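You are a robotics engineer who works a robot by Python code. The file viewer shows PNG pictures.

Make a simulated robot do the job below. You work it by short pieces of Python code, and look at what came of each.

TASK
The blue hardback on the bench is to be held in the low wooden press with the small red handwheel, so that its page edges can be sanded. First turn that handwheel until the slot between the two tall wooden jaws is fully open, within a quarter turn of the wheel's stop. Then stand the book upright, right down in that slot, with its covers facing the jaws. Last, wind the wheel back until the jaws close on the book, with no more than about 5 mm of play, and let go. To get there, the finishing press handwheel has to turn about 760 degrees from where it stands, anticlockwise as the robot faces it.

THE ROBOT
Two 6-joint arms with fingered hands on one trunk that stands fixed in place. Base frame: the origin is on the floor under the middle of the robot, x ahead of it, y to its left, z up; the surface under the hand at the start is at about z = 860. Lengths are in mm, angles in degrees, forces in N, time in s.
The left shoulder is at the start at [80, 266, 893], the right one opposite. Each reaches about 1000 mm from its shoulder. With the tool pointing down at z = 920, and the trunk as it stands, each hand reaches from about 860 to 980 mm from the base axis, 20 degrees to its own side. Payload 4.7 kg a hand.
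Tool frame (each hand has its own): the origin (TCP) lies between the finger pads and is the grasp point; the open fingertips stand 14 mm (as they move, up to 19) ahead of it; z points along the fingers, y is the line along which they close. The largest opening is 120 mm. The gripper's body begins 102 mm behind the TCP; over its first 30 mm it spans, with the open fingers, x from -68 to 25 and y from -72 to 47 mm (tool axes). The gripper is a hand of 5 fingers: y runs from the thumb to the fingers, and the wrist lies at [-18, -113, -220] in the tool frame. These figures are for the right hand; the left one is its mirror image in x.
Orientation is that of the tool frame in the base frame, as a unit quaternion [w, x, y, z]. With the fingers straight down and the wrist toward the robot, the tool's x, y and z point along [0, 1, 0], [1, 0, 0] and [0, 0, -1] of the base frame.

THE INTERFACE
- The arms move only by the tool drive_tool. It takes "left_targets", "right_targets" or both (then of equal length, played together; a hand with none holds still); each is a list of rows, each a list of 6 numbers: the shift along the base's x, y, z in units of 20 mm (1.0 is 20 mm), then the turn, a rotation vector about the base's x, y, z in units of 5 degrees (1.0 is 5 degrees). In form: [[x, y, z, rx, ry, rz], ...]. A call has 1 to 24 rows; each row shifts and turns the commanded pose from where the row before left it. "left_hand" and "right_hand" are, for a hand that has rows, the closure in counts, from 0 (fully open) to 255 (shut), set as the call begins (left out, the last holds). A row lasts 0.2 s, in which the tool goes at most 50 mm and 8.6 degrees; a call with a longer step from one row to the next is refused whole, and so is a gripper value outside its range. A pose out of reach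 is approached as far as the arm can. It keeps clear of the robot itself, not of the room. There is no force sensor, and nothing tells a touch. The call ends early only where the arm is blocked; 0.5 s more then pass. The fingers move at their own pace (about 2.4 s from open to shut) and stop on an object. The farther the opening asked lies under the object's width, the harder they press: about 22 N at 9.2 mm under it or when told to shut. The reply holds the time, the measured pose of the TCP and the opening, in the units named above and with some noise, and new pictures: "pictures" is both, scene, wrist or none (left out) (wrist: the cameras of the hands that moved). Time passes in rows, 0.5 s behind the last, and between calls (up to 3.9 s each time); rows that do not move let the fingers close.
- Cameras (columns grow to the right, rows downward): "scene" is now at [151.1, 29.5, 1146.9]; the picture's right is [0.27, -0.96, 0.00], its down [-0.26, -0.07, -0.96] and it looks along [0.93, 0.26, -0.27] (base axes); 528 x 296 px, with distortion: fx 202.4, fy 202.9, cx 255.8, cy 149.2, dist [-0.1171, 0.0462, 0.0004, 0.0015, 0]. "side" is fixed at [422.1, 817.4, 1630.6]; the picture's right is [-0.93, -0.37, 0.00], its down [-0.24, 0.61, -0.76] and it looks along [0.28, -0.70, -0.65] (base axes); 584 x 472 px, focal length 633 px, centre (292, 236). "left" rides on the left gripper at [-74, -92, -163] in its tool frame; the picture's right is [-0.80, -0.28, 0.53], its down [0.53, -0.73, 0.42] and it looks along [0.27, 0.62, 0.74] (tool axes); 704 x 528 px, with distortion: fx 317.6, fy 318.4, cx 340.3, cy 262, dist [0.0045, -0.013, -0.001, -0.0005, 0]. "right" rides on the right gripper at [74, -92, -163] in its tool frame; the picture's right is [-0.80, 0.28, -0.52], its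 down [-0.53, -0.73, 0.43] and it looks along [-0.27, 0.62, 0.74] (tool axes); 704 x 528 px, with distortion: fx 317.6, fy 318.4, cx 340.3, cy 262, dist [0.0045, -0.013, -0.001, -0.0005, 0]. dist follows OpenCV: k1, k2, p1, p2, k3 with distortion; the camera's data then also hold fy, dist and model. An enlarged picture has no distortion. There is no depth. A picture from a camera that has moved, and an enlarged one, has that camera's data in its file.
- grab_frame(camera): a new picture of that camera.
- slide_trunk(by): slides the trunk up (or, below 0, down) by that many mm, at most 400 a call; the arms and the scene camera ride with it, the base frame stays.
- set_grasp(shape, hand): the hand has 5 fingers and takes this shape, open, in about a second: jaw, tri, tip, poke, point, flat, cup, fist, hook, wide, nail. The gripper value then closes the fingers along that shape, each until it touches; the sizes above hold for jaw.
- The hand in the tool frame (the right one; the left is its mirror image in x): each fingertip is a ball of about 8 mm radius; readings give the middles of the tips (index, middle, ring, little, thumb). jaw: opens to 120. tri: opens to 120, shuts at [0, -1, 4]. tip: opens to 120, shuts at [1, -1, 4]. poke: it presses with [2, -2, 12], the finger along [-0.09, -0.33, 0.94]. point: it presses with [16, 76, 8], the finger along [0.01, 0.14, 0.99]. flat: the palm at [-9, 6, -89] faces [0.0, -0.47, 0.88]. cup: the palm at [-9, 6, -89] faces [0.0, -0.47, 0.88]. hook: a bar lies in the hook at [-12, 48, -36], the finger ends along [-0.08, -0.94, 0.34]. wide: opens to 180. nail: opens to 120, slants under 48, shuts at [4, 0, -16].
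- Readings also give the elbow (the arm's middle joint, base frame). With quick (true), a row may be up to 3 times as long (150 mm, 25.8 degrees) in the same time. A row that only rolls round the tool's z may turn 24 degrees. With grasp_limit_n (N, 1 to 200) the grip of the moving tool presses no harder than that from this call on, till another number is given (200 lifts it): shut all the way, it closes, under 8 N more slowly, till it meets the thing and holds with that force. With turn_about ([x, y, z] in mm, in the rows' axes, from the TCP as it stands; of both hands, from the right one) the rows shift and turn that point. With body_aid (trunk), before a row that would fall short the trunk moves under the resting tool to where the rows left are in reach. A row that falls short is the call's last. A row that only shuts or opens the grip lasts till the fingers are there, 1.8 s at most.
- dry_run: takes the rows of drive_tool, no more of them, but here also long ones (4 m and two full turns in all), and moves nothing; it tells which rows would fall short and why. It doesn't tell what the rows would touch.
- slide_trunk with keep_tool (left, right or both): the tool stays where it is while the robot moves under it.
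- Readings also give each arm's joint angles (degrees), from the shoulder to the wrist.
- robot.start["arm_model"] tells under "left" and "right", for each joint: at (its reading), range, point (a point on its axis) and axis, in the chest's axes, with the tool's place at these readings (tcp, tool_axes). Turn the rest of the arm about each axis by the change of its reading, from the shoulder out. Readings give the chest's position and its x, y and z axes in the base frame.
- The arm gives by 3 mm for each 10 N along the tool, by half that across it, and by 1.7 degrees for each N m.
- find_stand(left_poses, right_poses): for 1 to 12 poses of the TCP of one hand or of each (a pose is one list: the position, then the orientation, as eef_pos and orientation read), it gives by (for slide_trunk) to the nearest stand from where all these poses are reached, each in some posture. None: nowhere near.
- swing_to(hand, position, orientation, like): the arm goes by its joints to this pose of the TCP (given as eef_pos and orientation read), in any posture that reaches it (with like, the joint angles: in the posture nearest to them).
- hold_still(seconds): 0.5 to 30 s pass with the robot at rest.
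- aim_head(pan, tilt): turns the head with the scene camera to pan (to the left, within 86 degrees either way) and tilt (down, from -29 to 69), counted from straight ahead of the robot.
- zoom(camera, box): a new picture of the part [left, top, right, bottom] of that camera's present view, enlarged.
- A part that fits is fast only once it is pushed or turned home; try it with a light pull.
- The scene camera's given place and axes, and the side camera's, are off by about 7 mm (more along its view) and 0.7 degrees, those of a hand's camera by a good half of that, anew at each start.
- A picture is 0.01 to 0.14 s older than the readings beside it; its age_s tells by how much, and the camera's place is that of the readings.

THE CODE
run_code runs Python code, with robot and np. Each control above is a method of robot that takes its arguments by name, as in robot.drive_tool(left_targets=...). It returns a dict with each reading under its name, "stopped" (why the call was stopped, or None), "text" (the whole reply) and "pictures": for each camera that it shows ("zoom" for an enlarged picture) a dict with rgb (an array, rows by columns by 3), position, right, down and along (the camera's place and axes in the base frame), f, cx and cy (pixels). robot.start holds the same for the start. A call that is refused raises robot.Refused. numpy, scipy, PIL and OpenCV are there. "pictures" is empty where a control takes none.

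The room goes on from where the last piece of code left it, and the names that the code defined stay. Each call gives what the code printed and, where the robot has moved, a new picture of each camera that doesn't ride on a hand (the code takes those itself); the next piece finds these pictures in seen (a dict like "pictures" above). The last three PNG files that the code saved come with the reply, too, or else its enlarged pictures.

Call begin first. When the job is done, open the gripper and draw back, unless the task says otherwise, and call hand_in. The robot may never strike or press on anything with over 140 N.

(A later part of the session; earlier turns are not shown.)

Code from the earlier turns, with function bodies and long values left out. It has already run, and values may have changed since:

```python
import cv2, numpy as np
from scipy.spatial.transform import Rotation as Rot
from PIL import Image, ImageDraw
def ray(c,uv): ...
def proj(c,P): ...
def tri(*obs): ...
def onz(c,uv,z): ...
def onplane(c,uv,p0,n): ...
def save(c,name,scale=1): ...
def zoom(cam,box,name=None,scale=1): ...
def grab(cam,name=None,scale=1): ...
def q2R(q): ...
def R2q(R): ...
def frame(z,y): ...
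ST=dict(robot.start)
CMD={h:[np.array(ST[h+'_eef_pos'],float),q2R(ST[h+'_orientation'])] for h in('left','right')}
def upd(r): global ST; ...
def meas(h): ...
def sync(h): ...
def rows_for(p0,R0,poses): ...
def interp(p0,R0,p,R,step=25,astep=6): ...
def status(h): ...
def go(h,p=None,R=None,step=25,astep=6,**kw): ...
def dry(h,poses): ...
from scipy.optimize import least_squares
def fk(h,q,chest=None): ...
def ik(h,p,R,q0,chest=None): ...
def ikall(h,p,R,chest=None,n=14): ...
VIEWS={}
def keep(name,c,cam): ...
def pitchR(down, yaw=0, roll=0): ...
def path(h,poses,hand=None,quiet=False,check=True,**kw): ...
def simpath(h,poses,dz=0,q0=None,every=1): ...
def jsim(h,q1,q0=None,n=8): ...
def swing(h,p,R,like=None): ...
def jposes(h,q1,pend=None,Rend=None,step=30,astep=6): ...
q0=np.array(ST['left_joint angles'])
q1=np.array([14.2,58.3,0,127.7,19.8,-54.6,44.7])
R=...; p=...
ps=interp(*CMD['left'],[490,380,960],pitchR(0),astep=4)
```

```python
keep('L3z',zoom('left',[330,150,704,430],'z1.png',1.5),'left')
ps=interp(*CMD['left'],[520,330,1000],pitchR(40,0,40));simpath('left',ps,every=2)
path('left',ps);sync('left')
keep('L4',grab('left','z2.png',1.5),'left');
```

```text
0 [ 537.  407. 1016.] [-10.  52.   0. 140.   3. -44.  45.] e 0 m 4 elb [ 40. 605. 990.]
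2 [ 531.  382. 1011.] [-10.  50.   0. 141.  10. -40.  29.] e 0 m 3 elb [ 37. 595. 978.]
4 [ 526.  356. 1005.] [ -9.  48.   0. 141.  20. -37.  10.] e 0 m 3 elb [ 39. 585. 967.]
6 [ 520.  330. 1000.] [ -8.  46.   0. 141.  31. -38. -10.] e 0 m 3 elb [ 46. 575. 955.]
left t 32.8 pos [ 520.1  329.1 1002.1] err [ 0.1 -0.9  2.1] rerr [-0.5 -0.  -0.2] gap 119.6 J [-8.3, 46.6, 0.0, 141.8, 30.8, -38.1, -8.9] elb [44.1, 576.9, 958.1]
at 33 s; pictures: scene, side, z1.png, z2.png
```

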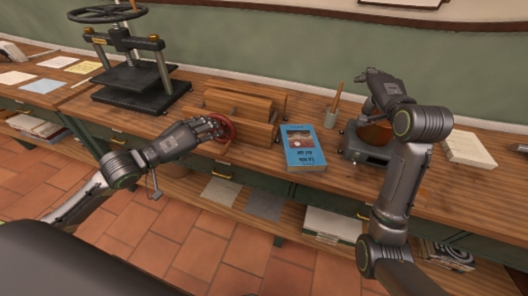

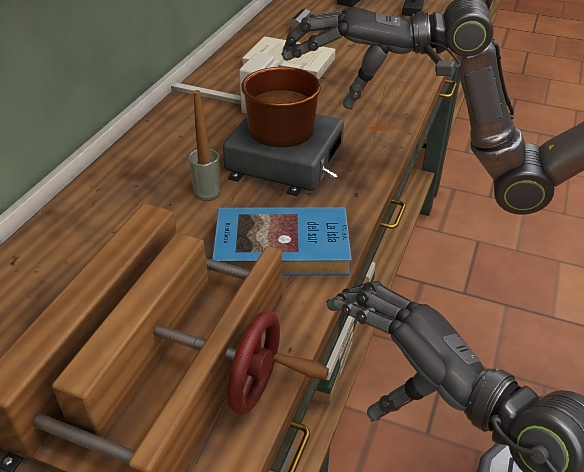

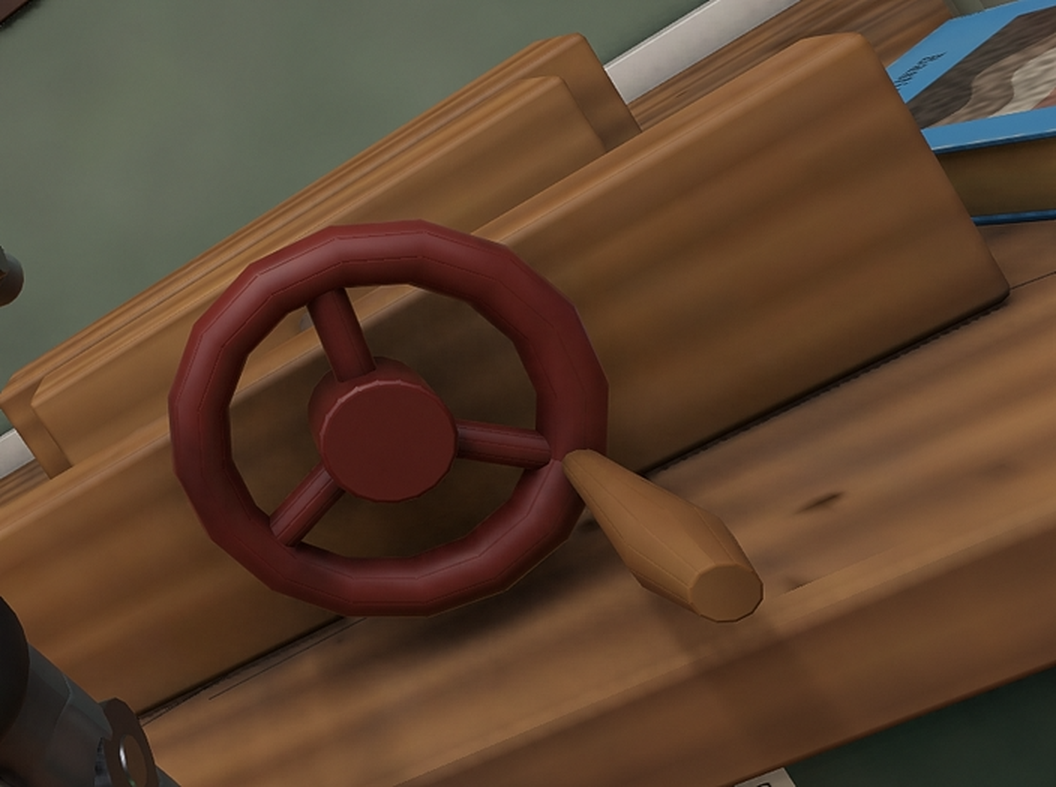

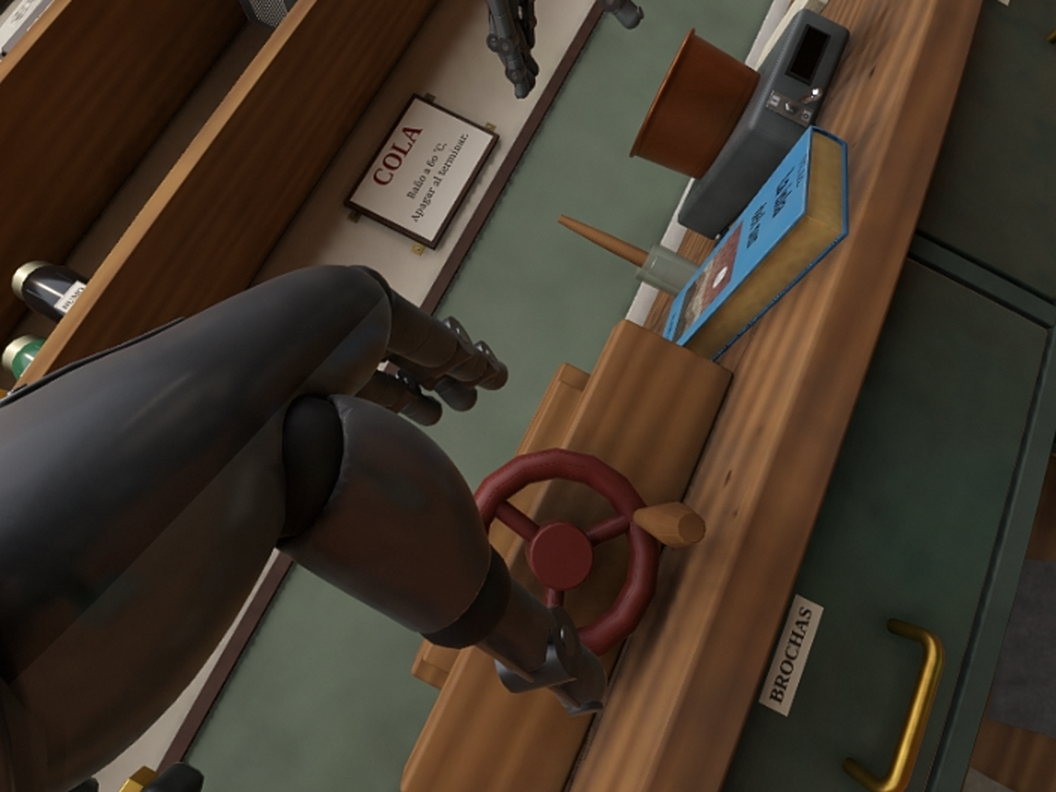

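```python
SC={'L1z':1.5,'L3z':1.5,'L4':1.5,'Rz':1.5,'Dz2':2,'Sz':2}
OBS={
'hub':{'Lz':(299,347),'L1z':(619,610),'L3z':(389,440),'L4':(560,556),'L2':(661,461),'Dz':(279,254),'Sz':(372,294)},
'tip':{'Lz':(516,448),'L1z':(938,767),'L3z':(727,593),'L4':(690,528),'Dz':(486,282),'Sz':(382,466)},
'knot':{'Lz':(555,329),'L1z':(882,579),'L3z':(822,502),'L4':(728,477),'Dz':(360,201),'Dz2':(795,745),'Sz':(596,499)},
'bFL':{'R0':(151,261),'Rz':(559,471),'R1':(145,284),'R2':(10,323),'L1z':(729,210),'Dz2':(432,329),'Sz':(915,307)},
'bFR':{'R0':(248,279),'Rz':(907,536),'R1':(232,297),'R2':(146,376),'L1z':(862,38),'Dz2':(463,84),'S0':(404,136)},
'bNL':{'R0':(104,447),'R1':(105,446),'L0':(642,72),'Dz2':(1081,328),'L4':(806,207),'S0':(360,209)},
'bNR':{'R0':(235,442),'R1':(217,442),'Dz2':(1053,83),'L4':(809,127),'S0':(477,203)},
'bNLb':{'L0':(632,96),'Dz2':(1075,396),'L4':(848,234),'S0':(359,236)},
'moon':{'R0':(175,349),'R1':(166,361),'Dz2':(769,230),'L0':(563,35),'L4':(721,279),'S0':(374,167)},
'brush':{'R2':(303,283),'L1':(630,34),'L3':(629,21),'L4':(560,218),'R1':(324,247),'S0':(459,23)},
'labTL':{'L3':(536,457),'L4':(759,702),'S0':(135,234)},'labTR':{'L3':(615,428),'L4':(795,595),'S0':(179,241)},
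'boltA':{'Rz':(697,370),'R2':(78,323),'L1z':(650,173)},
'boltB':{'Rz':(460,650),'Sz':(904,411)},
'BJ_rb':{'Rz':(751,160),'L1z':(537,41),'Dz2':(110,65)},
'BJ_rf':{'Rz':(673,243),'L1z':(596,63),'Dz2':(247,101)},
'MJ_rb':{'Rz':(502,224),'L1z':(565,129),'Dz2':(266,200)},
'MJ_rf':{'Rz':(408,310),'L1z':(626,158),'Dz2':(388,234)},
'FB_rb':{'Rz':(346,608),'L1z':(888,197),'Dz2':(684,263)},
'FB_rf':{'Rz':(280,683),'L1z':(944,221),'Dz2':(755,282),'Sz':(862,232)},
'MJ_lb':{'L1z':(128,430),'D0':(80,340),'L2':(401,357)},
'MJ_lf':{'L1z':(145,478),'D0':(128,358),'Sz':(297,100)},
'BJ_lf':{'L1z':(60,432),'D0':(10,375),'Sz':(311,74)},
'FB_lb':{'L1z':(145,657),'D0':(198,462)},
'FB_lf':{'L1z':(157,700),'Sz':(83,180)},
'screw':{'L1z':(402,376),'Dz2':(166,657),'Lz':(176,162),'L2':(538,342)},
}
CAMS=['left','right','scene','side']
CORR={c:np.zeros(6) for c in CAMS}
def corr(c,cam=None,x=None):
    x=CORR[cam or c['cam']] if x is None else x
    M=np.stack([c['right'],c['down'],c['along']],1);M=Rot.from_matrix(M).as_matrix()
    M2=M@Rot.from_rotvec(np.radians(x[3:])).as_matrix()
    d=dict(c);d['position']=np.array(c['position'])+M@x[:3];d['right'],d['down'],d['along']=M2.T
    return d
def px(v,uv): s=SC.get(v,1);return (np.array(uv,float)+.5)/s-.5
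def BA(OBS):
    names=list(OBS);P0=np.array([tri(*[(corr(VIEWS[v]),px(v,uv)) for v,uv in OBS[n].items()])[0] for n in names])
    vs=sorted({v for n in names for v in OBS[n]})
    loc={}
    for v in vs:
        c=VIEWS[v];M=Rot.from_matrix(np.stack([c['right'],c['down'],c['along']],1)).as_matrix()
        idx=[i for i,n in enumerate(names) if v in OBS[n]]
        loc[v]=(M,np.array(c['position']),idx,np.array([M.T@ray(c,px(v,OBS[names[i]][v]))[1] for i in idx]))
    def res(x,show=False):
        P=x[24:].reshape(-1,3);out=[]
        for k,cam in enumerate(CAMS):
            s=[3,3,4,.35,.35,.35] if k<2 else [5,5,9,.6,.6,.6]
            out.append(x[6*k:6*k+6]/s)
        for v in vs:
            M,o,idx,D=loc[v];xx=x[6*CAMS.index(VIEWS[v]['cam']):][:6]
            M2=M@Rot.from_rotvec(np.radians(xx[3:])).as_matrix();o2=o+M@xx[:3]
            e=np.cross(P[idx]-o2,D@M2.T)
            w=np.array([2.5 if names[i][:2] in('BJ','MJ','FB','sc') else 1.0 for i in idx])
            if show: print(v,{names[i]:round(float(np.linalg.norm(ee)),1) for i,ee in zip(idx,e)})
            out.append((e/w[:,None]).ravel())
        return np.concatenate(out)
    s=least_squares(res,np.r_[np.concatenate([CORR[c] for c in CAMS]),P0.ravel()],loss='soft_l1')
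    res(s.x,True)
    for k,cam in enumerate(CAMS): CORR[cam]=s.x[6*k:6*k+6].copy();print(cam,np.round(CORR[cam],2).tolist())
    return dict(zip(names,s.x[24:].reshape(-1,3)))
PT=BA(OBS)
for n,p in PT.items(): print(n,p)
```

```text
D0 {'MJ_lb': 0.3, 'MJ_lf': 0.5, 'BJ_lf': 2.9, 'FB_lb': 1.1}
Dz {'hub': 0.3, 'tip': 0.3, 'knot': 0.5}
Dz2 {'knot': 1.0, 'bFL': 0.7, 'bFR': 0.2, 'bNL': 0.8, 'bNR': 0.7, 'bNLb': 0.2, 'moon': 1.4, 'BJ_rb': 0.5, 'BJ_rf': 0.3, 'MJ_rb': 0.3, 'MJ_rf': 0.5, 'FB_rb': 0.5, 'FB_rf': 2.1, 'screw': 0.5}
L0 {'bNL': 5.7, 'bNLb': 0.6, 'moon': 1.0}
L1 {'brush': 1.4}
L1z {'hub': 1.2, 'tip': 0.9, 'knot': 1.1, 'bFL': 0.8, 'bFR': 0.7, 'boltA': 0.6, 'BJ_rb': 0.8, 'BJ_rf': 0.7, 'MJ_rb': 0.4, 'MJ_rf': 0.5, 'FB_rb': 1.0, 'FB_rf': 1.5, 'MJ_lb': 0.6, 'MJ_lf': 0.3, 'BJ_lf': 3.4, 'FB_lb': 1.1, 'FB_lf': 1.1, 'screw': 1.3}
L2 {'hub': 0.8, 'MJ_lb': 0.8, 'screw': 2.3}
L3 {'brush': 1.7, 'labTL': 0.7, 'labTR': 2.3}
L3z {'hub': 0.3, 'tip': 0.2, 'knot': 0.2}
L4 {'hub': 0.5, 'tip': 0.2, 'knot': 0.9, 'bNL': 2.4, 'bNR': 2.5, 'bNLb': 0.7, 'moon': 1.4, 'brush': 1.1, 'labTL': 0.4, 'labTR': 0.9}
Lz {'hub': 0.2, 'tip': 0.3, 'knot': 1.2, 'screw': 0.5}
R0 {'bFL': 0.6, 'bFR': 0.5, 'bNL': 1.7, 'bNR': 0.9, 'moon': 0.6}
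R1 {'bFL': 1.0, 'bFR': 0.3, 'bNL': 1.2, 'bNR': 0.9, 'moon': 0.3, 'brush': 2.6}
R2 {'bFL': 0.3, 'bFR': 1.1, 'brush': 2.1, 'boltA': 0.7}
Rz {'bFL': 0.1, 'bFR': 0.8, 'boltA': 3.3, 'boltB': 0.3, 'BJ_rb': 0.3, 'BJ_rf': 0.8, 'MJ_rb': 0.5, 'MJ_rf': 0.8, 'FB_rb': 0.6, 'FB_rf': 0.9}
S0 {'bFR': 2.0, 'bNL': 0.2, 'bNR': 0.5, 'bNLb': 0.5, 'moon': 0.9, 'brush': 0.5, 'labTL': 0.3, 'labTR': 0.5}
Sz {'hub': 0.6, 'tip': 0.3, 'knot': 0.9, 'bFL': 0.2, 'boltB': 0.3, 'FB_rf': 5.9, 'MJ_lf': 0.4, 'BJ_lf': 0.3, 'FB_lf': 1.1}
left [-1.67, -2.76, -3.69, -0.2, 0.05, -0.14]
right [3.2, 0.67, -1.33, 0.25, 0.43, 0.49]
scene [13.3, 5.8, 0.6, -0.34, 0.7, -0.23]
side [-2.71, -0.66, -10.54, -0.41, 0.33, 0.23]
hub [645.9 348.2 946.5]
tip [573.1 301.1 905.1]
knot [650.6 248.3 860.3]
bFL [832.9 145.3 896.6]
bFR [886.2  13.4 898.1]
bNL [613.9  55.2 895.2]
bNR [667.7 -77.8 895.2]
bNLb [614.5  55.2 859.3]
moon [739.9  50.  895.4]
brush [ 953.2  -63.4 1084.8]
labTL [630.  372.  799.8]
labTR [629.2 302.2 800.9]
boltA [916.7 133.3 873.4]
boltB [761.8 135.7 868. ]
BJ_rb [949.2 149.4 989.5]
BJ_rf [894.2 149.8 989.5]
MJ_rb [862.1 194.2 989.4]
MJ_rf [816.3 194.  988.6]
FB_rb [729.3 150.1 968.7]
FB_rf [704.1 149.5 970.1]
MJ_lb [864.7 501.6 987.1]
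MJ_lf [817.6 502.3 990.1]
BJ_lf [895.9 547.  990.1]
FB_lb [731.6 546.9 964.5]
FB_lf [704.  546.6 968.4]
screw [817.4 348.1 943.4]
at 33 s; pictures: none, as the robot has not moved
```

```python
V=lambda n:corr(VIEWS[n])
# bench edge
for v,uv in [('Dz2',(1100,400)),('Dz2',(890,800)),('Dz2',(1135,330)),('L1z',(800,712)),('L1z',(1040,615)),('R0',(100,468)),('R0',(200,511))]:
    print(v,uv,onz(V(v),px(v,uv),860))
# handle profile from side zoom, on plane through the axis facing the camera
c=V('Dz');ax=np.array([600,301.1,905.1]);n=c['position']-ax;n[0]=0;n/=np.linalg.norm(n)
for a,b in [((316,214),(306,240)),((447,238),(428,296)),((490,263),(481,301))]:
    A,B=onplane(c,a,ax,n),onplane(c,b,ax,n);print('x',A[0],B[0],'dia',np.linalg.norm((A-B)[1:]))
HUB=np.array([646,348.2,946.0]);RAD=62.3
np.set_printoptions(precision=0, suppress=True, linewidth=150)
for down,roll in [(0,90),(15,90),(25,90),(15,70),(0,70)]:
    R=pitchR(down,0,roll)
    for q,m in ikall('left',[600,348,946],R,None,5):
        ms=[];qs=[];qq=q
        for a in np.radians(np.arange(0,360,45)):
            qq,e,mm=ik('left',np.array([600,348+62*np.cos(a),946+62*np.sin(a)]),R,qq);ms.append(mm if e<1 else -e);qs.append(qq)
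        print(down,roll,q,'minmargin %.0f'%min(ms),'span',np.ptp(qs,axis=0),'elbow',fk('left',q)[2][3],'wrist',fk('left',q)[2][5])
np.set_printoptions(precision=1, suppress=True, linewidth=150)
```

```text
Dz2 (1100, 400) [604.8  54.6 860. ]
Dz2 (890, 800) [614.1 256.7 860. ]
Dz2 (1135, 330) [603.5  13.3 860. ]
L1z (800, 712) [623.1 312.8 860. ]
L1z (1040, 615) [615.8 222.  860. ]
R0 (100, 468) [595.3  47.9 860. ]
R0 (200, 511) [588.5 -82.1 860. ]
x 651.573226677044 652.3849658939378 dia 11.686615897239694
x 594.086076159397 594.7850324273186 dia 25.20722908384047
x 573.5741486487253 572.7064846758452 dia 15.980179157525223
0 90 [  -6.   36.    0.  115.   96.  -28. -146.] minmargin 4 span [ 4. 22.  0. 18. 46. 10. 45.] elbow [ 62. 516. 904.] wrist [380. 461. 964.]
15 90 [  -2.   41.    0.  120.   75.  -37. -110.] minmargin 16 span [ 7. 24.  0. 17. 32. 15. 34.] elbow [ 89. 547. 928.] wrist [ 392.  461. 1020.]
25 90 [  2.  44.   0. 121.  70. -46. -95.] minmargin 16 span [ 9. 24.  0. 15. 27. 17. 27.] elbow [116. 562. 944.] wrist [ 408.  461. 1055.]
25 90 [   2.   44.    0.  121. -110.   46.   85.] minmargin 16 span [ 9. 24.  0. 15. 27. 17. 27.] elbow [116. 562. 944.] wrist [ 408.  461. 1055.]
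15 70 [  -5.   37.    0.  117.   88.  -26. -111.] minmargin 19 span [ 5. 23.  0. 18. 48. 12. 48.] elbow [ 68. 526. 911.] wrist [382. 461. 982.]
15 70 [ -5.  37.   0. 117. -92.  26.  69.] minmargin 19 span [ 5. 23.  0. 18. 48. 12. 48.] elbow [ 68. 526. 911.] wrist [381. 461. 982.]
0 70 [  -6.   32.    0.  110.  127.  -26. -163.] minmargin -10 span [ 3. 20.  0. 17. 43. 12. 35.] elbow [ 56. 493. 889.] wrist [380. 461. 924.]
0 70 [ -6.  32.   0. 110. -53.  26.  17.] minmargin 25 span [ 3. 20.  0. 19. 46. 14. 42.] elbow [ 56. 493. 889.] wrist [380. 461. 924.]
at 33 s; pictures: none, as the robot has not moved
```

```python
RC=pitchR(12,0,85)
def hpos(th,x=606): t=np.radians(th);return np.array([x,HUB[1]-RAD*np.cos(t),HUB[2]+RAD*np.sin(t)])
def tcp_for(th,x=606): return hpos(th,x)-RC.apply([2.5,0,4.5])
TH=-41.0
ps=interp(*CMD['left'],[500,310,940],RC,step=20,astep=4);simpath('left',ps,every=3)
path('left',ps,hand=125);sync('left')
go('left',tcp_for(TH,545),RC,step=15);sync('left');go('left',tcp_for(TH,545),RC)
c=keep('L5',grab('left'),'left')
def overlay(c,pts,name,scale=1.5,lines=[],cam=None):
    cc=corr(c,cam) if (cam or 'cam' in c) else c
    im=Image.fromarray(c['rgb']).resize((int(c['rgb'].shape[1]*scale),int(c['rgb'].shape[0]*scale)),Image.LANCZOS);d=ImageDraw.Draw(im)
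    f=lambda P:(proj(cc,P)+.5)*scale-.5
    if len(pts):
        for u,v in f(pts): d.ellipse([u-3,v-3,u+3,v+3],outline=(0,255,0))
    for L in lines: d.line([tuple(x) for x in f(L)],fill=(255,255,0),width=1)
    im.save(name)
def tips(h):
    p,R=meas(h);return R.apply(np.array(ST[h+'_fingertips']))+p
overlay(c,np.vstack([tips('left'),PT['hub'],PT['tip'],hpos(TH)]),'z1.png')
print(ST['left_fingertips'])
```

```text
0 [519. 328. 998.] [ -9.  45.   0. 141.  33. -36. -16.] e 0 m 3 elb [ 41. 571. 951.]
3 [514. 324. 984.] [-11.  42.   0. 139.  40. -33. -36.] e 0 m 5 elb [ 23. 555. 938.]
6 [510. 320. 971.] [-13.  40.   0. 137.  49. -30. -59.] e 0 m 7 elb [  8. 540. 928.]
9 [506. 315. 958.] [-15.  38.   0. 135.  59. -29. -82.] e 0 m 9 elb [ -5. 528. 920.]
12 [501. 311. 944.] [ -16.   36.    0.  133.   70.  -30. -105.] e 0 m 11 elb [-16. 518. 915.]
13 [500. 310. 940.] [ -16.   36.    0.  132.   73.  -30. -112.] e 0 m 12 elb [-19. 514. 913.]
left t 36.2 pos [500.7 309.8 939. ] err [ 0.7 -0.2 -1. ] rerr [ 0.3 -0.5 -0. ] gap 60.5 J [-16.4, 35.8, 0.0, 132.7, 72.1, -30.3, -112.3] elb [-18.7, 514.1, 913.7]
left t 37.5 pos [540.  300.4 905.5] err [-0.1 -0.6  1.9] rerr [-0.1  0.1 -0. ] gap 60.5 J [-11.8, 29.1, 0.0, 124.9, 74.9, -34.5, -120.4] elb [12.0, 474.8, 881.4]
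left t 38.0 pos [540.6 302.3 904. ] err [0.5 1.3 0.4] rerr [-0.1  0.1 -0. ] gap 60.5 J [-11.9, 29.0, 0.0, 124.6, 75.3, -34.4, -121.0] elb [11.0, 471.1, 880.2]
[[-6.9, 37.5, 5.1], [13.3, 39.2, 4.7], [32.8, 39.7, 0.2], [50.1, 42.5, -14.2], [0.1, -40.4, 4.2]]
at 38 s; pictures: scene, side, z1.png
```

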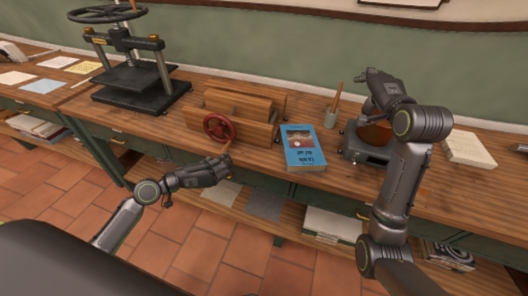

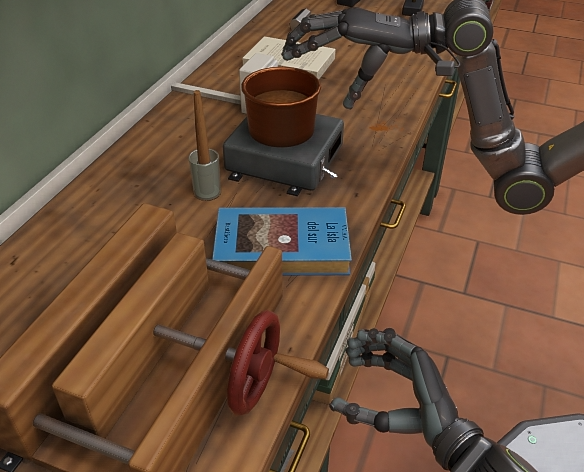

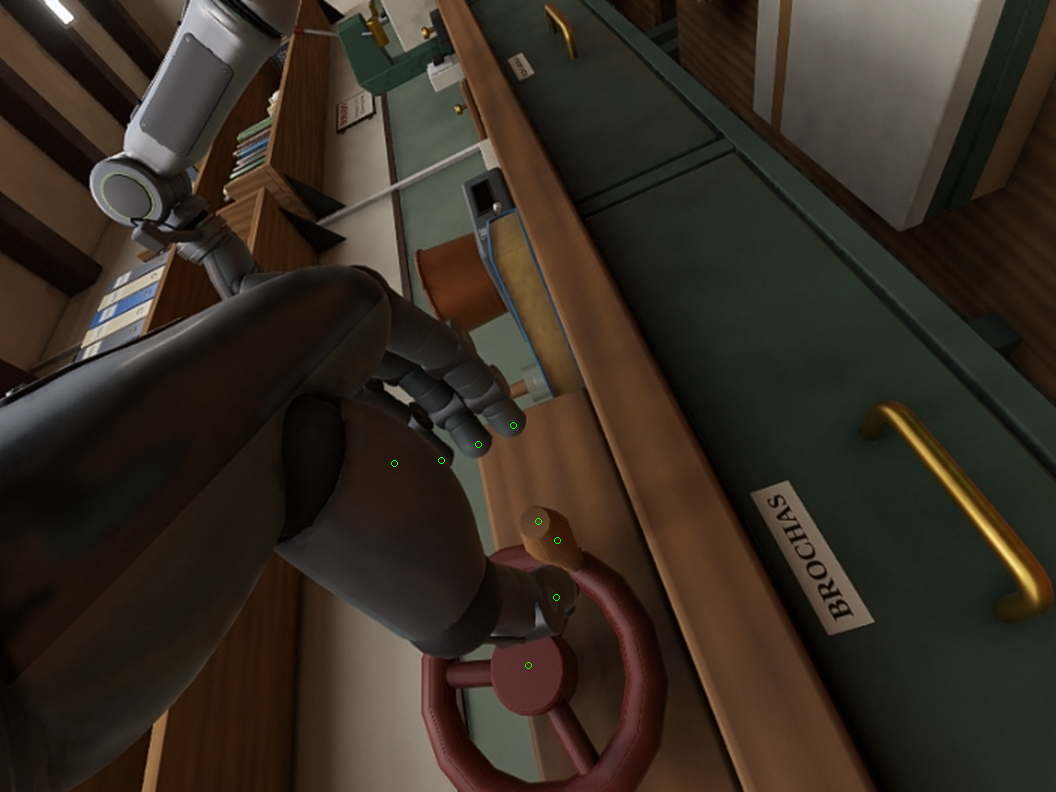

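```python
go('left',tcp_for(TH),RC,step=12)
def hold(h,n=3,**kw): return path(h,[tuple(CMD[h])]*n,check=False,**kw)
hold('left',8,hand=255,grasp_limit_n=16)
print(ST['left_fingertips'])
c=keep('L6',grab('left'),'left')
overlay(c,np.vstack([tips('left'),PT['hub'],PT['tip'],hpos(TH)]),'z1.png')
zoom('side',[200,290,420,460],'z2.png',1.5);
```

```text
left t 39.6 pos [601.2 302.8 902.8] err [ 0.1  1.8 -0.8] rerr [-0.3  0.1  0.2] gap 60.5 J [-4.0, 27.6, 0.0, 117.4, 74.5, -36.3, -120.5] elb [69.2, 464.8, 874.3]
left t 43.2 pos [601.7 301.5 901.7] err [ 0.6  0.5 -1.9] rerr [-0.3  0.1  0.1] gap 13.1 J [-4.0, 27.6, 0.0, 117.3, 74.8, -36.3, -120.7] elb [74.3, 463.1, 870.6]
[[-8.1, 13.0, 5.1], [13.2, 15.1, 5.1], [31.7, 8.1, 0.6], [50.7, 11.0, -14.3], [-0.3, -18.0, 2.9]]
at 43 s; pictures: scene, side, z1.png, z2.png
```

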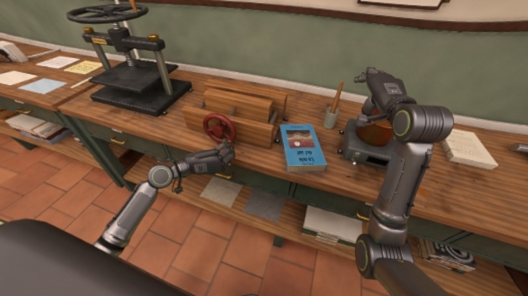

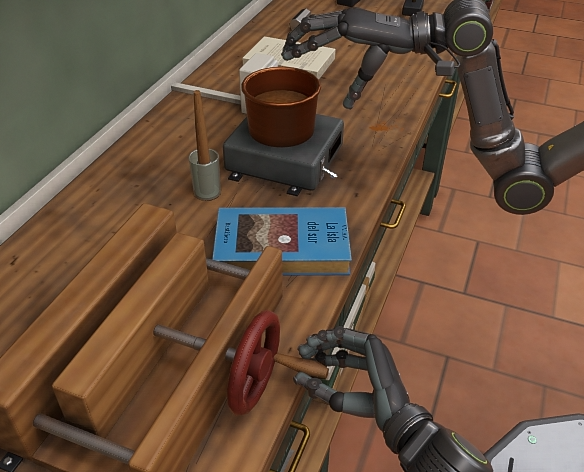

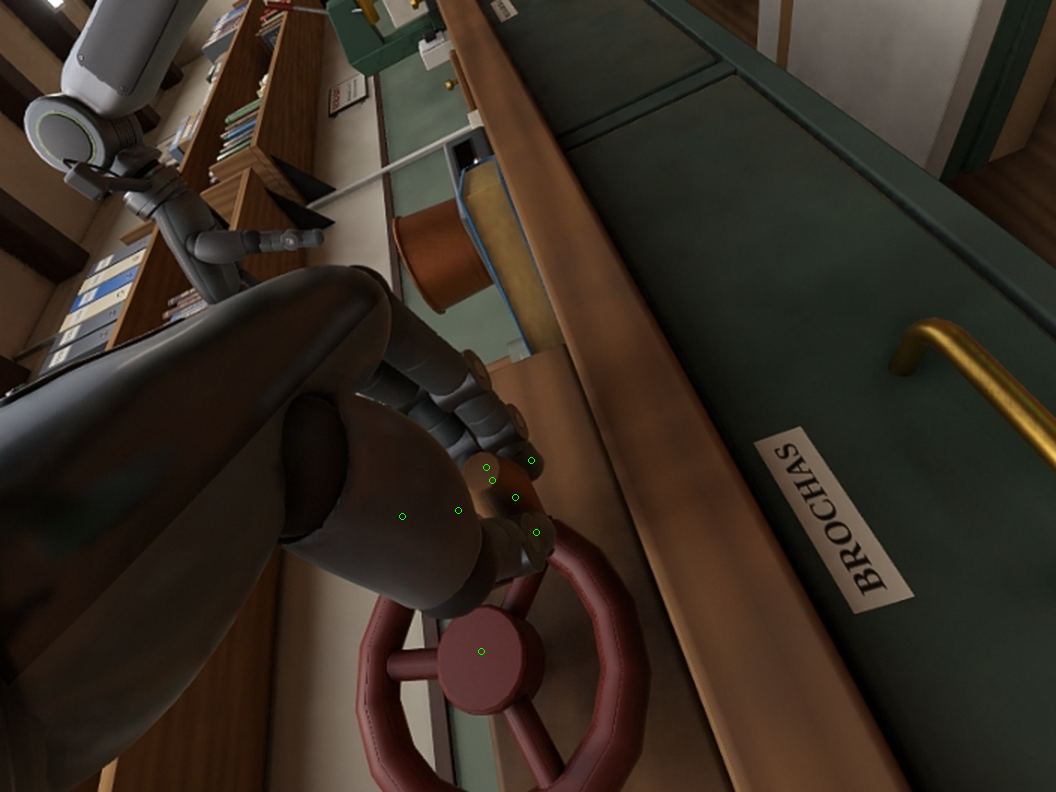

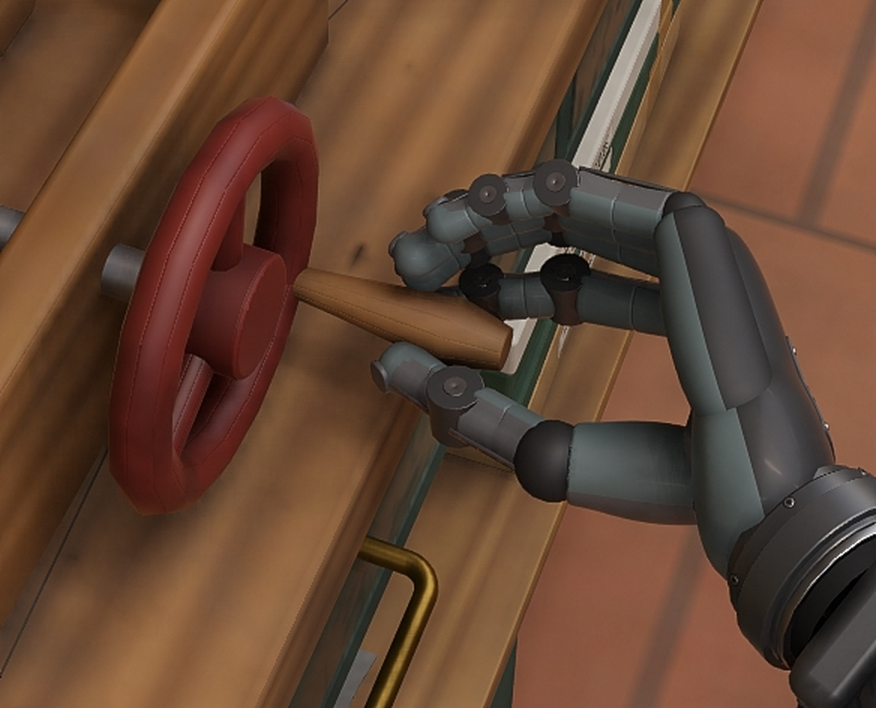

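```python
def crank(to,step=6,chunk=30,log=True):
    global TH
    while abs(to-TH)>1e-6:
        d=np.clip(to-TH,-chunk,chunk);n=int(np.ceil(abs(d)/step))
        ps=[(tcp_for(TH+d*i/n),RC) for i in range(1,n+1)]
        path('left',ps,quiet=True);TH+=d
        p,R=meas('left');e=p-CMD['left'][0];t=np.radians(TH)
        rad=np.array([0,-np.cos(t),np.sin(t)]);tan=np.array([0,np.sin(t),np.cos(t)])
        ft=np.array(ST['left_fingertips'])
        if log: print('th %.0f ex %.1f rad %.1f tan %.1f'%(TH,e[0],e@rad,e@tan),'rerr',np.degrees((R*RC.inv()).as_rotvec()),'gap',ST['left_finger_gap'],ft[0],ft[1],ft[4])
        if ST['left_finger_gap']<5 or np.linalg.norm(e)>7: print('HALT');return False
    return True
crank(49,step=5,chunk=15)
c=keep('L7',grab('left'),'left')
overlay(c,np.vstack([tips('left'),PT['hub'],hpos(TH,573),hpos(TH)]),'z1.png')
c=keep('D7',zoom('side',[120,190,420,432]),'side');overlay(c,np.vstack([PT['hub'],hpos(TH,573),hpos(TH,652),PT['MJ_rb'],PT['MJ_rf']]),'z2.png',2)
```

```text
th -26 ex 0.9 rad -0.8 tan -2.0 rerr [-0.4  0.1  0.2] gap 13.4 [-8.1 13.   5.1] [12.7 14.4  4.2] [ -3.  -17.3   3.2]
th -11 ex 0.2 rad -0.2 tan -0.7 rerr [-0.4  0.1  0.2] gap 13.3 [-7.6  7.2  3.2] [13.5 16.6  5.3] [ -0.6 -15.2   2.4]
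th 4 ex 1.8 rad -0.9 tan -1.8 rerr [-0.1  0.2  0.2] gap 10.1 [-7.6  0.7  0.4] [13.  15.5  4.7] [  0.6 -13.2   2.5]
th 19 ex 1.2 rad -2.4 tan 1.3 rerr [-0.2  0.1  0.1] gap 6.9 [-5.7  1.8  2.8] [12.6 10.1  3.2] [ -1.6 -10.4   2.4]
th 34 ex 0.7 rad -4.2 tan -1.2 rerr [-0.4  0.1  0.2] gap 4.9 [-6.7  2.1  3.2] [12.8  7.6  2.9] [-1.9 -9.5  1.6]
HALT
at 49 s; pictures: scene, side, z1.png, z2.png
```

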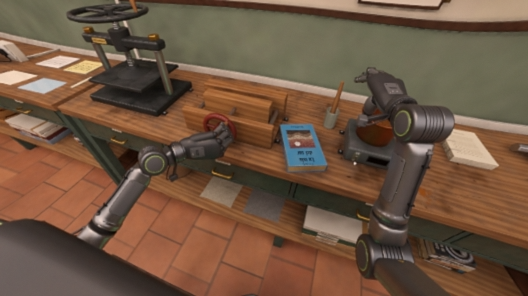

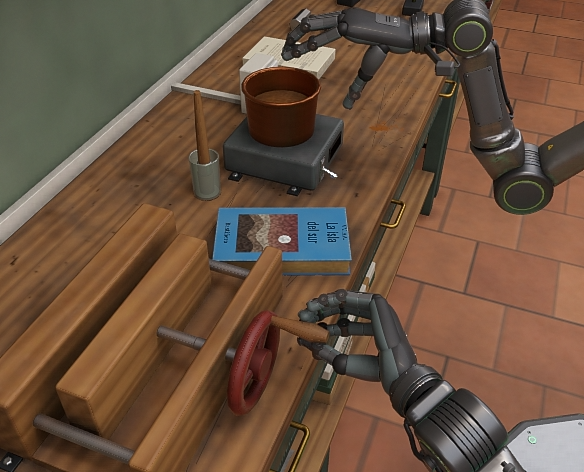

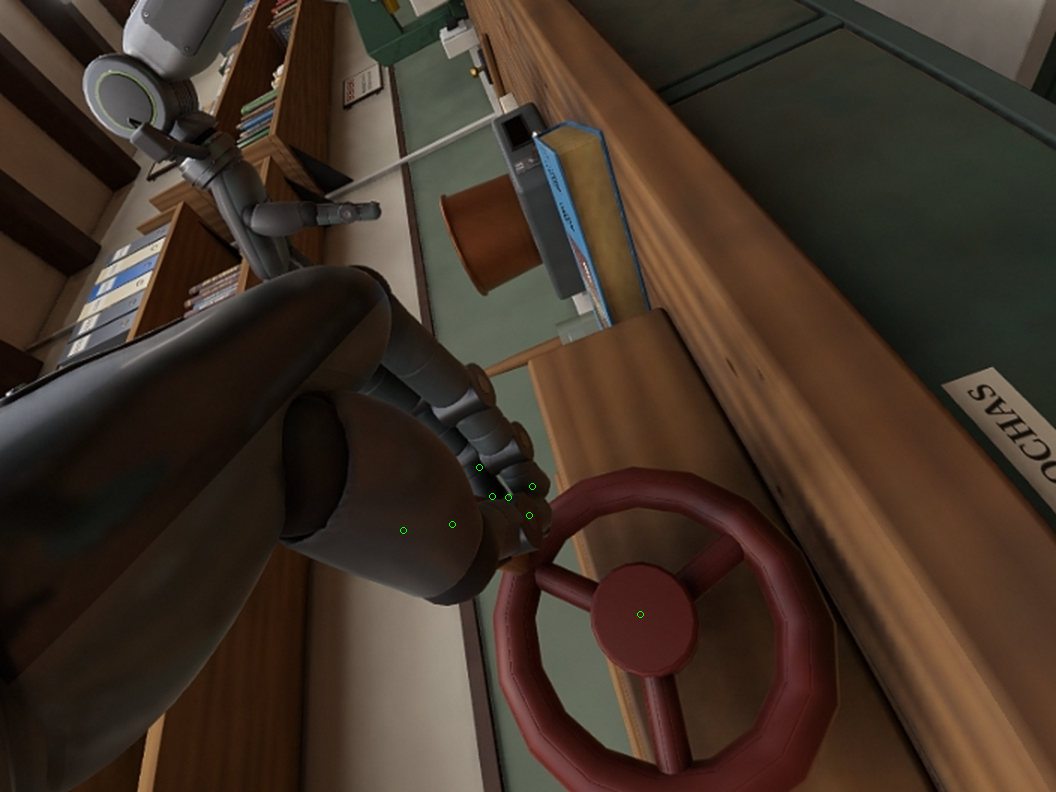

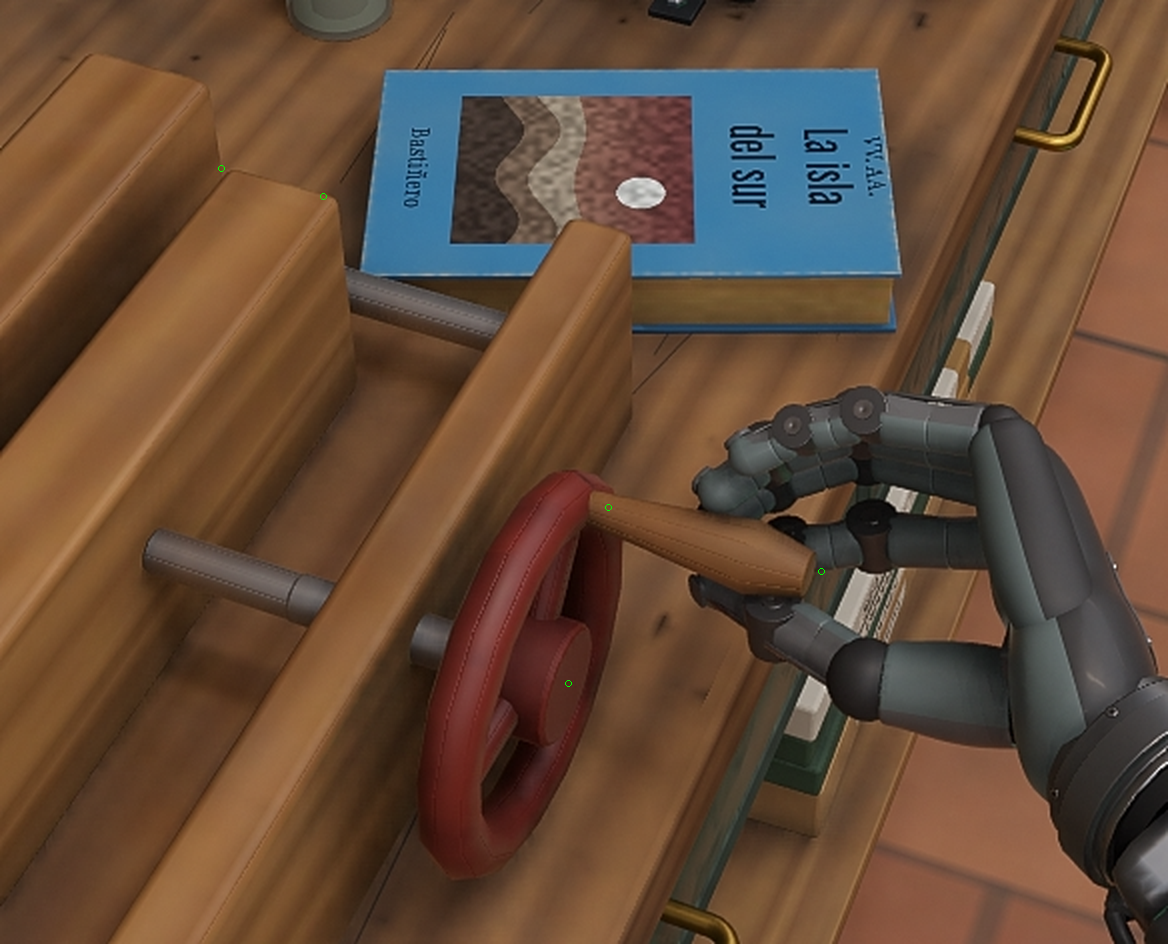

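```python
hold('left',5,hand=150);sync('left')
def redmask(rgb):
    h=cv2.cvtColor(cv2.GaussianBlur(rgb,(3,3),0),cv2.COLOR_RGB2HSV).astype(int)
    return (((h[...,0]<=5)|(h[...,0]>=170))&(h[...,1]>90)&(h[...,2]>20))
def wheel_angle(c,guess,cam='left',show=None):
    cc=corr(c,cam);m=redmask(c['rgb']).astype(np.float32);m=cv2.GaussianBlur(m,(0,0),1.5)
    ths=np.arange(guess-60,guess+60,0.5);sc=[]
    rs=np.arange(32,47,2.)
    for th in ths:
        P=np.array([[662,HUB[1]-r*np.cos(a),HUB[2]+r*np.sin(a)] for a in np.radians([th,th+120,th+240]) for r in rs])
        uv=proj(cc,P).astype(np.float32)
        sc.append(cv2.remap(m,uv[:,0:1],uv[:,1:2],cv2.INTER_LINEAR).mean())
    sc=np.array(sc);k=sc.argmax();w=np.clip(sc-(sc.max()+np.median(sc))/2,0,None)*(np.abs(ths-ths[k])<15);th=(w@ths)/w.sum()
    if show:
        L=[[[662,HUB[1],HUB[2]],hpos(th+a,662)] for a in(0,120,240)]+[[hpos(a,662) for a in range(0,361,10)],[hpos(th,652),hpos(th,573)]]
        overlay(c,[PT['hub']],show,1.5,L,cam)
    return th,sc.max()
for n,g in [('L3z',-41),('L5',-41),('L6',-41),('L7',45),('Lz',-41)]: print(n,wheel_angle(VIEWS[n],g))
c=keep('L8',grab('left'),'left');print(wheel_angle(c,45,show='z1.png'))
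keep('L8z',zoom('left',[300,290,600,515],'z2.png',1),'left')
np.set_printoptions(precision=0, suppress=True, linewidth=150)
def RS(phi): return Rot.from_euler('x',phi,degrees=True)*RC
def pose_for(th,phi,x=606): R=RS(phi);return hpos(th,x)-R.apply([2.5,0,4.5]),R
for phi in (30,20,-25,-40):
    qq=ST['left_joint angles'];ms=[];q5=[]
    for th in range(0,360,45):
        qq,e,mm=ik('left',*pose_for(th,phi),qq);ms.append(mm if e<1 else -e);q5.append(qq[5])
    print(phi,np.array(ms),np.array(q5))
np.set_printoptions(precision=1, suppress=True, linewidth=150)
```

```text
left t 51.3 pos [602.2 297.7 977.7] err [ 1.1  1.4 -1.6] rerr [-0.2  0.1  0.3] gap 49.1 J [0.0, 33.5, 0.0, 126.4, 63.2, -38.8, -99.3] elb [99.7, 500.3, 896.1]
L3z (np.float64(-40.36398775676334), np.float32(1.0))
L5 (np.float64(-41.773327797881535), np.float32(0.6576519))
L6 (np.float64(-41.30923012713749), np.float32(0.8673706))
L7 (np.float64(51.716710535322896), np.float32(0.9999973))
Lz (np.float64(-40.56157691213681), np.float32(0.9999986))
(np.float64(53.40771669584931), np.float32(0.8783057))
30 [13. 10. 12. 17. 23. 25. 24. 19.] [-63. -64. -56. -46. -42. -44. -49. -56.]
20 [16. 13. 14. 20. 26. 28. 27. 22.] [-55. -55. -47. -38. -35. -37. -42. -49.]
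-25 [28. 24. 26. 28. 17. 15. 19. 31.] [-28. -24. -20. -22. -28. -32. -32. -30.]
-40 [32. 28. 26.  7.  5.  9. 12. 21.] [-26. -21. -19. -24. -32. -36. -35. -31.]
at 51 s; pictures: scene, side, z1.png, z2.png
```

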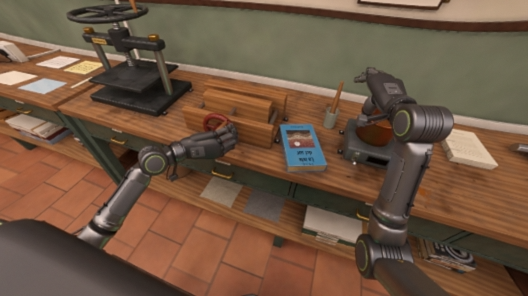

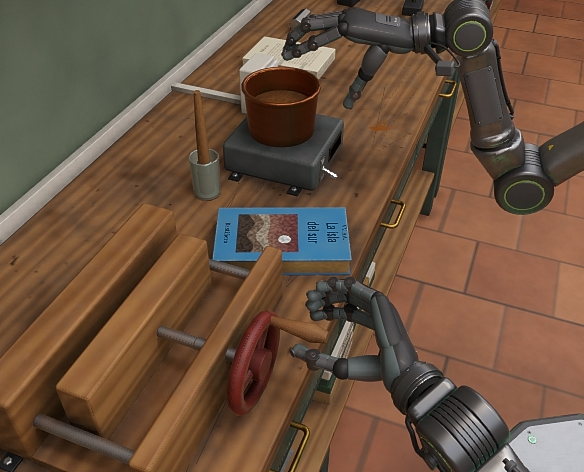

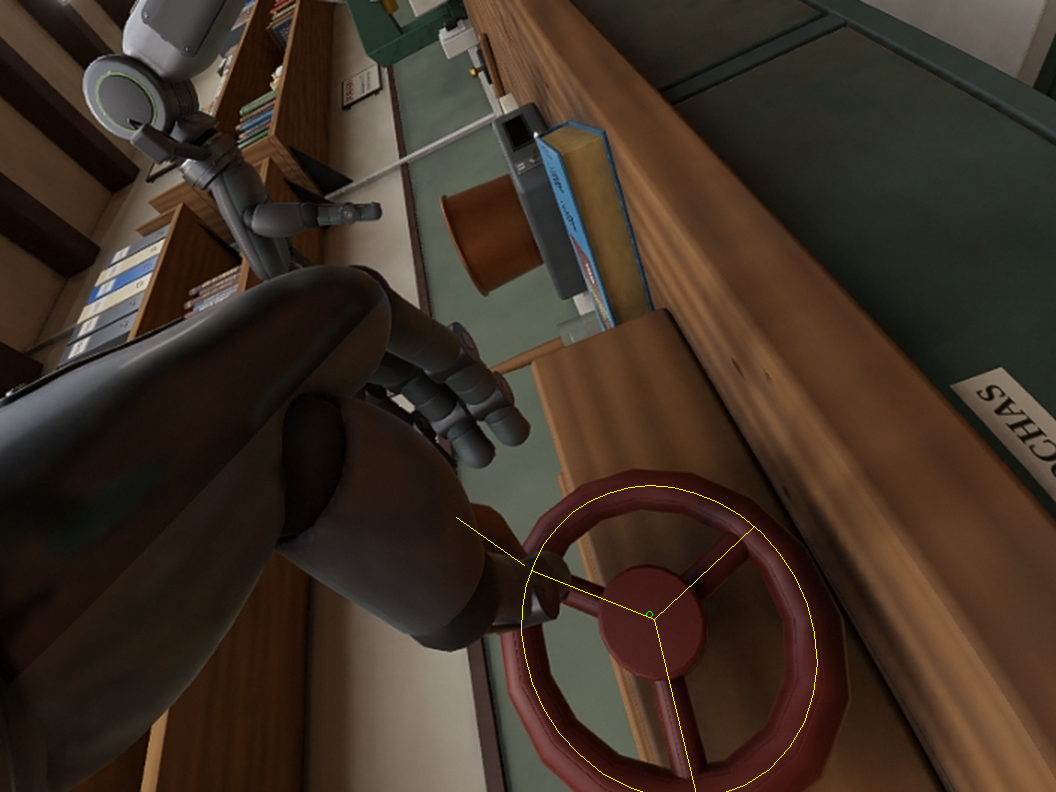

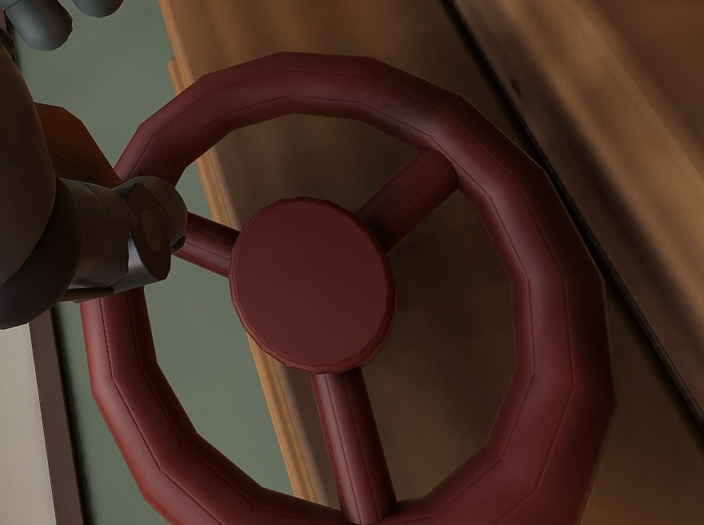

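```python
SC.update({'L6':1.5,'L7':1.5,'L5':1.5})
OBS['hub'].update({'L8z':(313,284),'L7':(643,619),'L6':(484,661)})
OBS['tip'].update({'L5':(535,522),'L6':(482,470)})
OBS['labTL'].update({'L5':(829,634),'L6':(857,613)});OBS['labTR'].update({'L5':(751,493),'L6':(754,442)})
OBS['knot'].update({'L8z':(516,83)})
import io,contextlib
with contextlib.redirect_stdout(io.StringIO()) as f: PT=BA(OBS)
print('\n'.join(l for l in f.getvalue().split('\n') if l[:2] in('L5','L6','L7','L8','L3','L4','le','ri','si','sc')))
print({n:PT[n] for n in('hub','tip','knot','screw')})
HUB=PT['hub'].copy();RAD=np.linalg.norm((PT['tip']-HUB)[1:]);print(HUB,RAD)
print(wheel_angle(VIEWS['L8'],50),wheel_angle(VIEWS['L3z'],-41))
```

```text
L3 {'brush': 1.6, 'labTL': 0.9, 'labTR': 2.2}
L3z {'hub': 0.5, 'tip': 0.3, 'knot': 0.7}
L4 {'hub': 0.5, 'tip': 0.3, 'knot': 1.8, 'bNL': 2.6, 'bNR': 2.7, 'bNLb': 0.6, 'moon': 1.2, 'brush': 1.0, 'labTL': 0.4, 'labTR': 0.8}
L5 {'tip': 1.4, 'labTL': 0.4, 'labTR': 0.4}
L6 {'hub': 1.9, 'tip': 1.0, 'labTL': 0.6, 'labTR': 0.2}
L7 {'hub': 0.5}
L8z {'hub': 1.3, 'knot': 63.2}
left [-3.14, -4.09, -3.21, -0.38, 0.13, -0.07]
right [2.16, -0.08, -1.42, 0.19, 0.39, 0.53]
scene [11.78, 3.17, 1.29, -0.51, 0.72, -0.12]
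side [-2.9, -2.55, -11.12, -0.54, 0.34, 0.11]
{'hub': array([645.8, 349.2, 947.4]), 'tip': array([571.8, 301.8, 907.3]), 'knot': array([649.5, 249.8, 862.1]), 'screw': array([816.8, 348.9, 943.7])}
[645.8 349.2 947.4] 62.07149239448568
(np.float64(53.73615805472474), np.float32(0.90145063)) (np.float64(-40.37512940375297), np.float32(1.0))
at 51 s; pictures: none, as the robot has not moved
```

```python
del OBS['knot']['L8z']
with contextlib.redirect_stdout(io.StringIO()) as f: PT=BA(OBS)
print('\n'.join(l for l in f.getvalue().split('\n') if l[:2] in('L5','L6','L7','L8','L3','L4','le','ri','si','sc')))
print({n:PT[n] for n in('hub','tip','knot','screw')})
HUB=PT['hub'].copy();RAD=np.linalg.norm((PT['tip']-HUB)[1:]);print(HUB,RAD)
TH=wheel_angle(VIEWS['L8'],50)[0];print(TH)
OPEN=178;PHI=0.
def rollto(phi):
    global PHI
    n=max(1,int(np.ceil(abs(phi-PHI)/7)))
    ps=interp(*CMD['left'],*pose_for(TH,PHI),step=8)+[pose_for(TH,PHI+(phi-PHI)*i/n) for i in range(1,n+1)]
    path('left',ps,quiet=True);PHI=phi
def report(tag,th):
    p,R=meas('left');e=p-CMD['left'][0];t=np.radians(th)
    rad=np.array([0,-np.cos(t),np.sin(t)]);tan=np.array([0,np.sin(t),np.cos(t)]);ft=np.array(ST['left_fingertips'])
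    print(tag,'th %.0f e'%th,e,'tan %.1f'%(e@tan),'rerr',np.degrees((R*CMD['left'][1].inv()).as_rotvec()),'gap',ST['left_finger_gap'],ft[0],ft[1],ft[4])
    return e,ft
def pinch(lim=16):
    hold('left',1,hand=255,grasp_limit_n=lim,quiet=True);hold('left',2,quiet=True)
def stroke(d,phi1,step=6):
    global TH,PHI
    n=int(np.ceil(abs(d)/step))
    path('left',[pose_for(TH+d*i/n,PHI+(phi1-PHI)*i/n) for i in range(1,n+1)],quiet=True);TH+=d;PHI=phi1
def release():
    hold('left',1,hand=OPEN,quiet=True);hold('left',1,quiet=True)
def look(show=None):
    c=grab('left');return wheel_angle(c,TH,show=show)
rollto(0);release();rollto(27);report('open',TH)
pinch();report('shut',TH)
stroke(55,-28);report('end ',TH)
zoom('side',[200,290,420,460],'z2.png',1.);
release();print(look('z1.png'),TH)
```

```text
L3 {'brush': 1.7, 'labTL': 0.9, 'labTR': 2.3}
L3z {'hub': 0.5, 'tip': 0.3, 'knot': 0.3}
L4 {'hub': 0.4, 'tip': 0.3, 'knot': 1.2, 'bNL': 2.4, 'bNR': 2.8, 'bNLb': 0.7, 'moon': 1.3, 'brush': 1.1, 'labTL': 0.4, 'labTR': 0.7}
L5 {'tip': 1.2, 'labTL': 0.4, 'labTR': 0.3}
L6 {'hub': 2.1, 'tip': 0.7, 'labTL': 0.8, 'labTR': 0.4}
L7 {'hub': 0.4}
L8z {'hub': 1.5}
left [-3.07, -3.73, -3.16, -0.34, 0.15, -0.07]
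right [2.24, 0.15, -1.49, 0.18, 0.4, 0.53]
scene [11.96, 3.52, 0.97, -0.5, 0.72, -0.11]
side [-2.9, -2.25, -10.98, -0.52, 0.35, 0.14]
{'hub': array([645.7, 349.2, 947.2]), 'tip': array([571.7, 301.8, 907.2]), 'knot': array([649.6, 249.3, 861.4]), 'screw': array([816.8, 348.8, 943.5])}
[645.7 349.2 947.2] 62.060335029323234
53.69293228542905
open th 54 e [ 0.6 -1.2  0.8] tan -0.5 rerr [-0.2  0.1 -0.2] gap 35.7 [-7.5 27.7  4.5] [13.5 26.6  4.7] [ -0.4 -27.5   4. ]
shut th 54 e [ 0.4 -0.   0.9] tan 0.5 rerr [-0.2 -0.1 -0.2] gap 14.4 [-7.  16.2  4.7] [12.7 11.5  3.7] [ -0.9 -17.    2.9]
end  th 109 e [ 0.6 -1.9  1.4] tan -2.2 rerr [-0.1 -0.1 -0.3] gap 12.4 [-7.3 17.9  4.9] [13.3 12.7  5.4] [  0.7 -15.6   2.6]
(np.float64(103.4915981331879), np.float32(0.988729)) 108.69293228542905
at 63 s; pictures: scene, side, z2.png, z1.png
```

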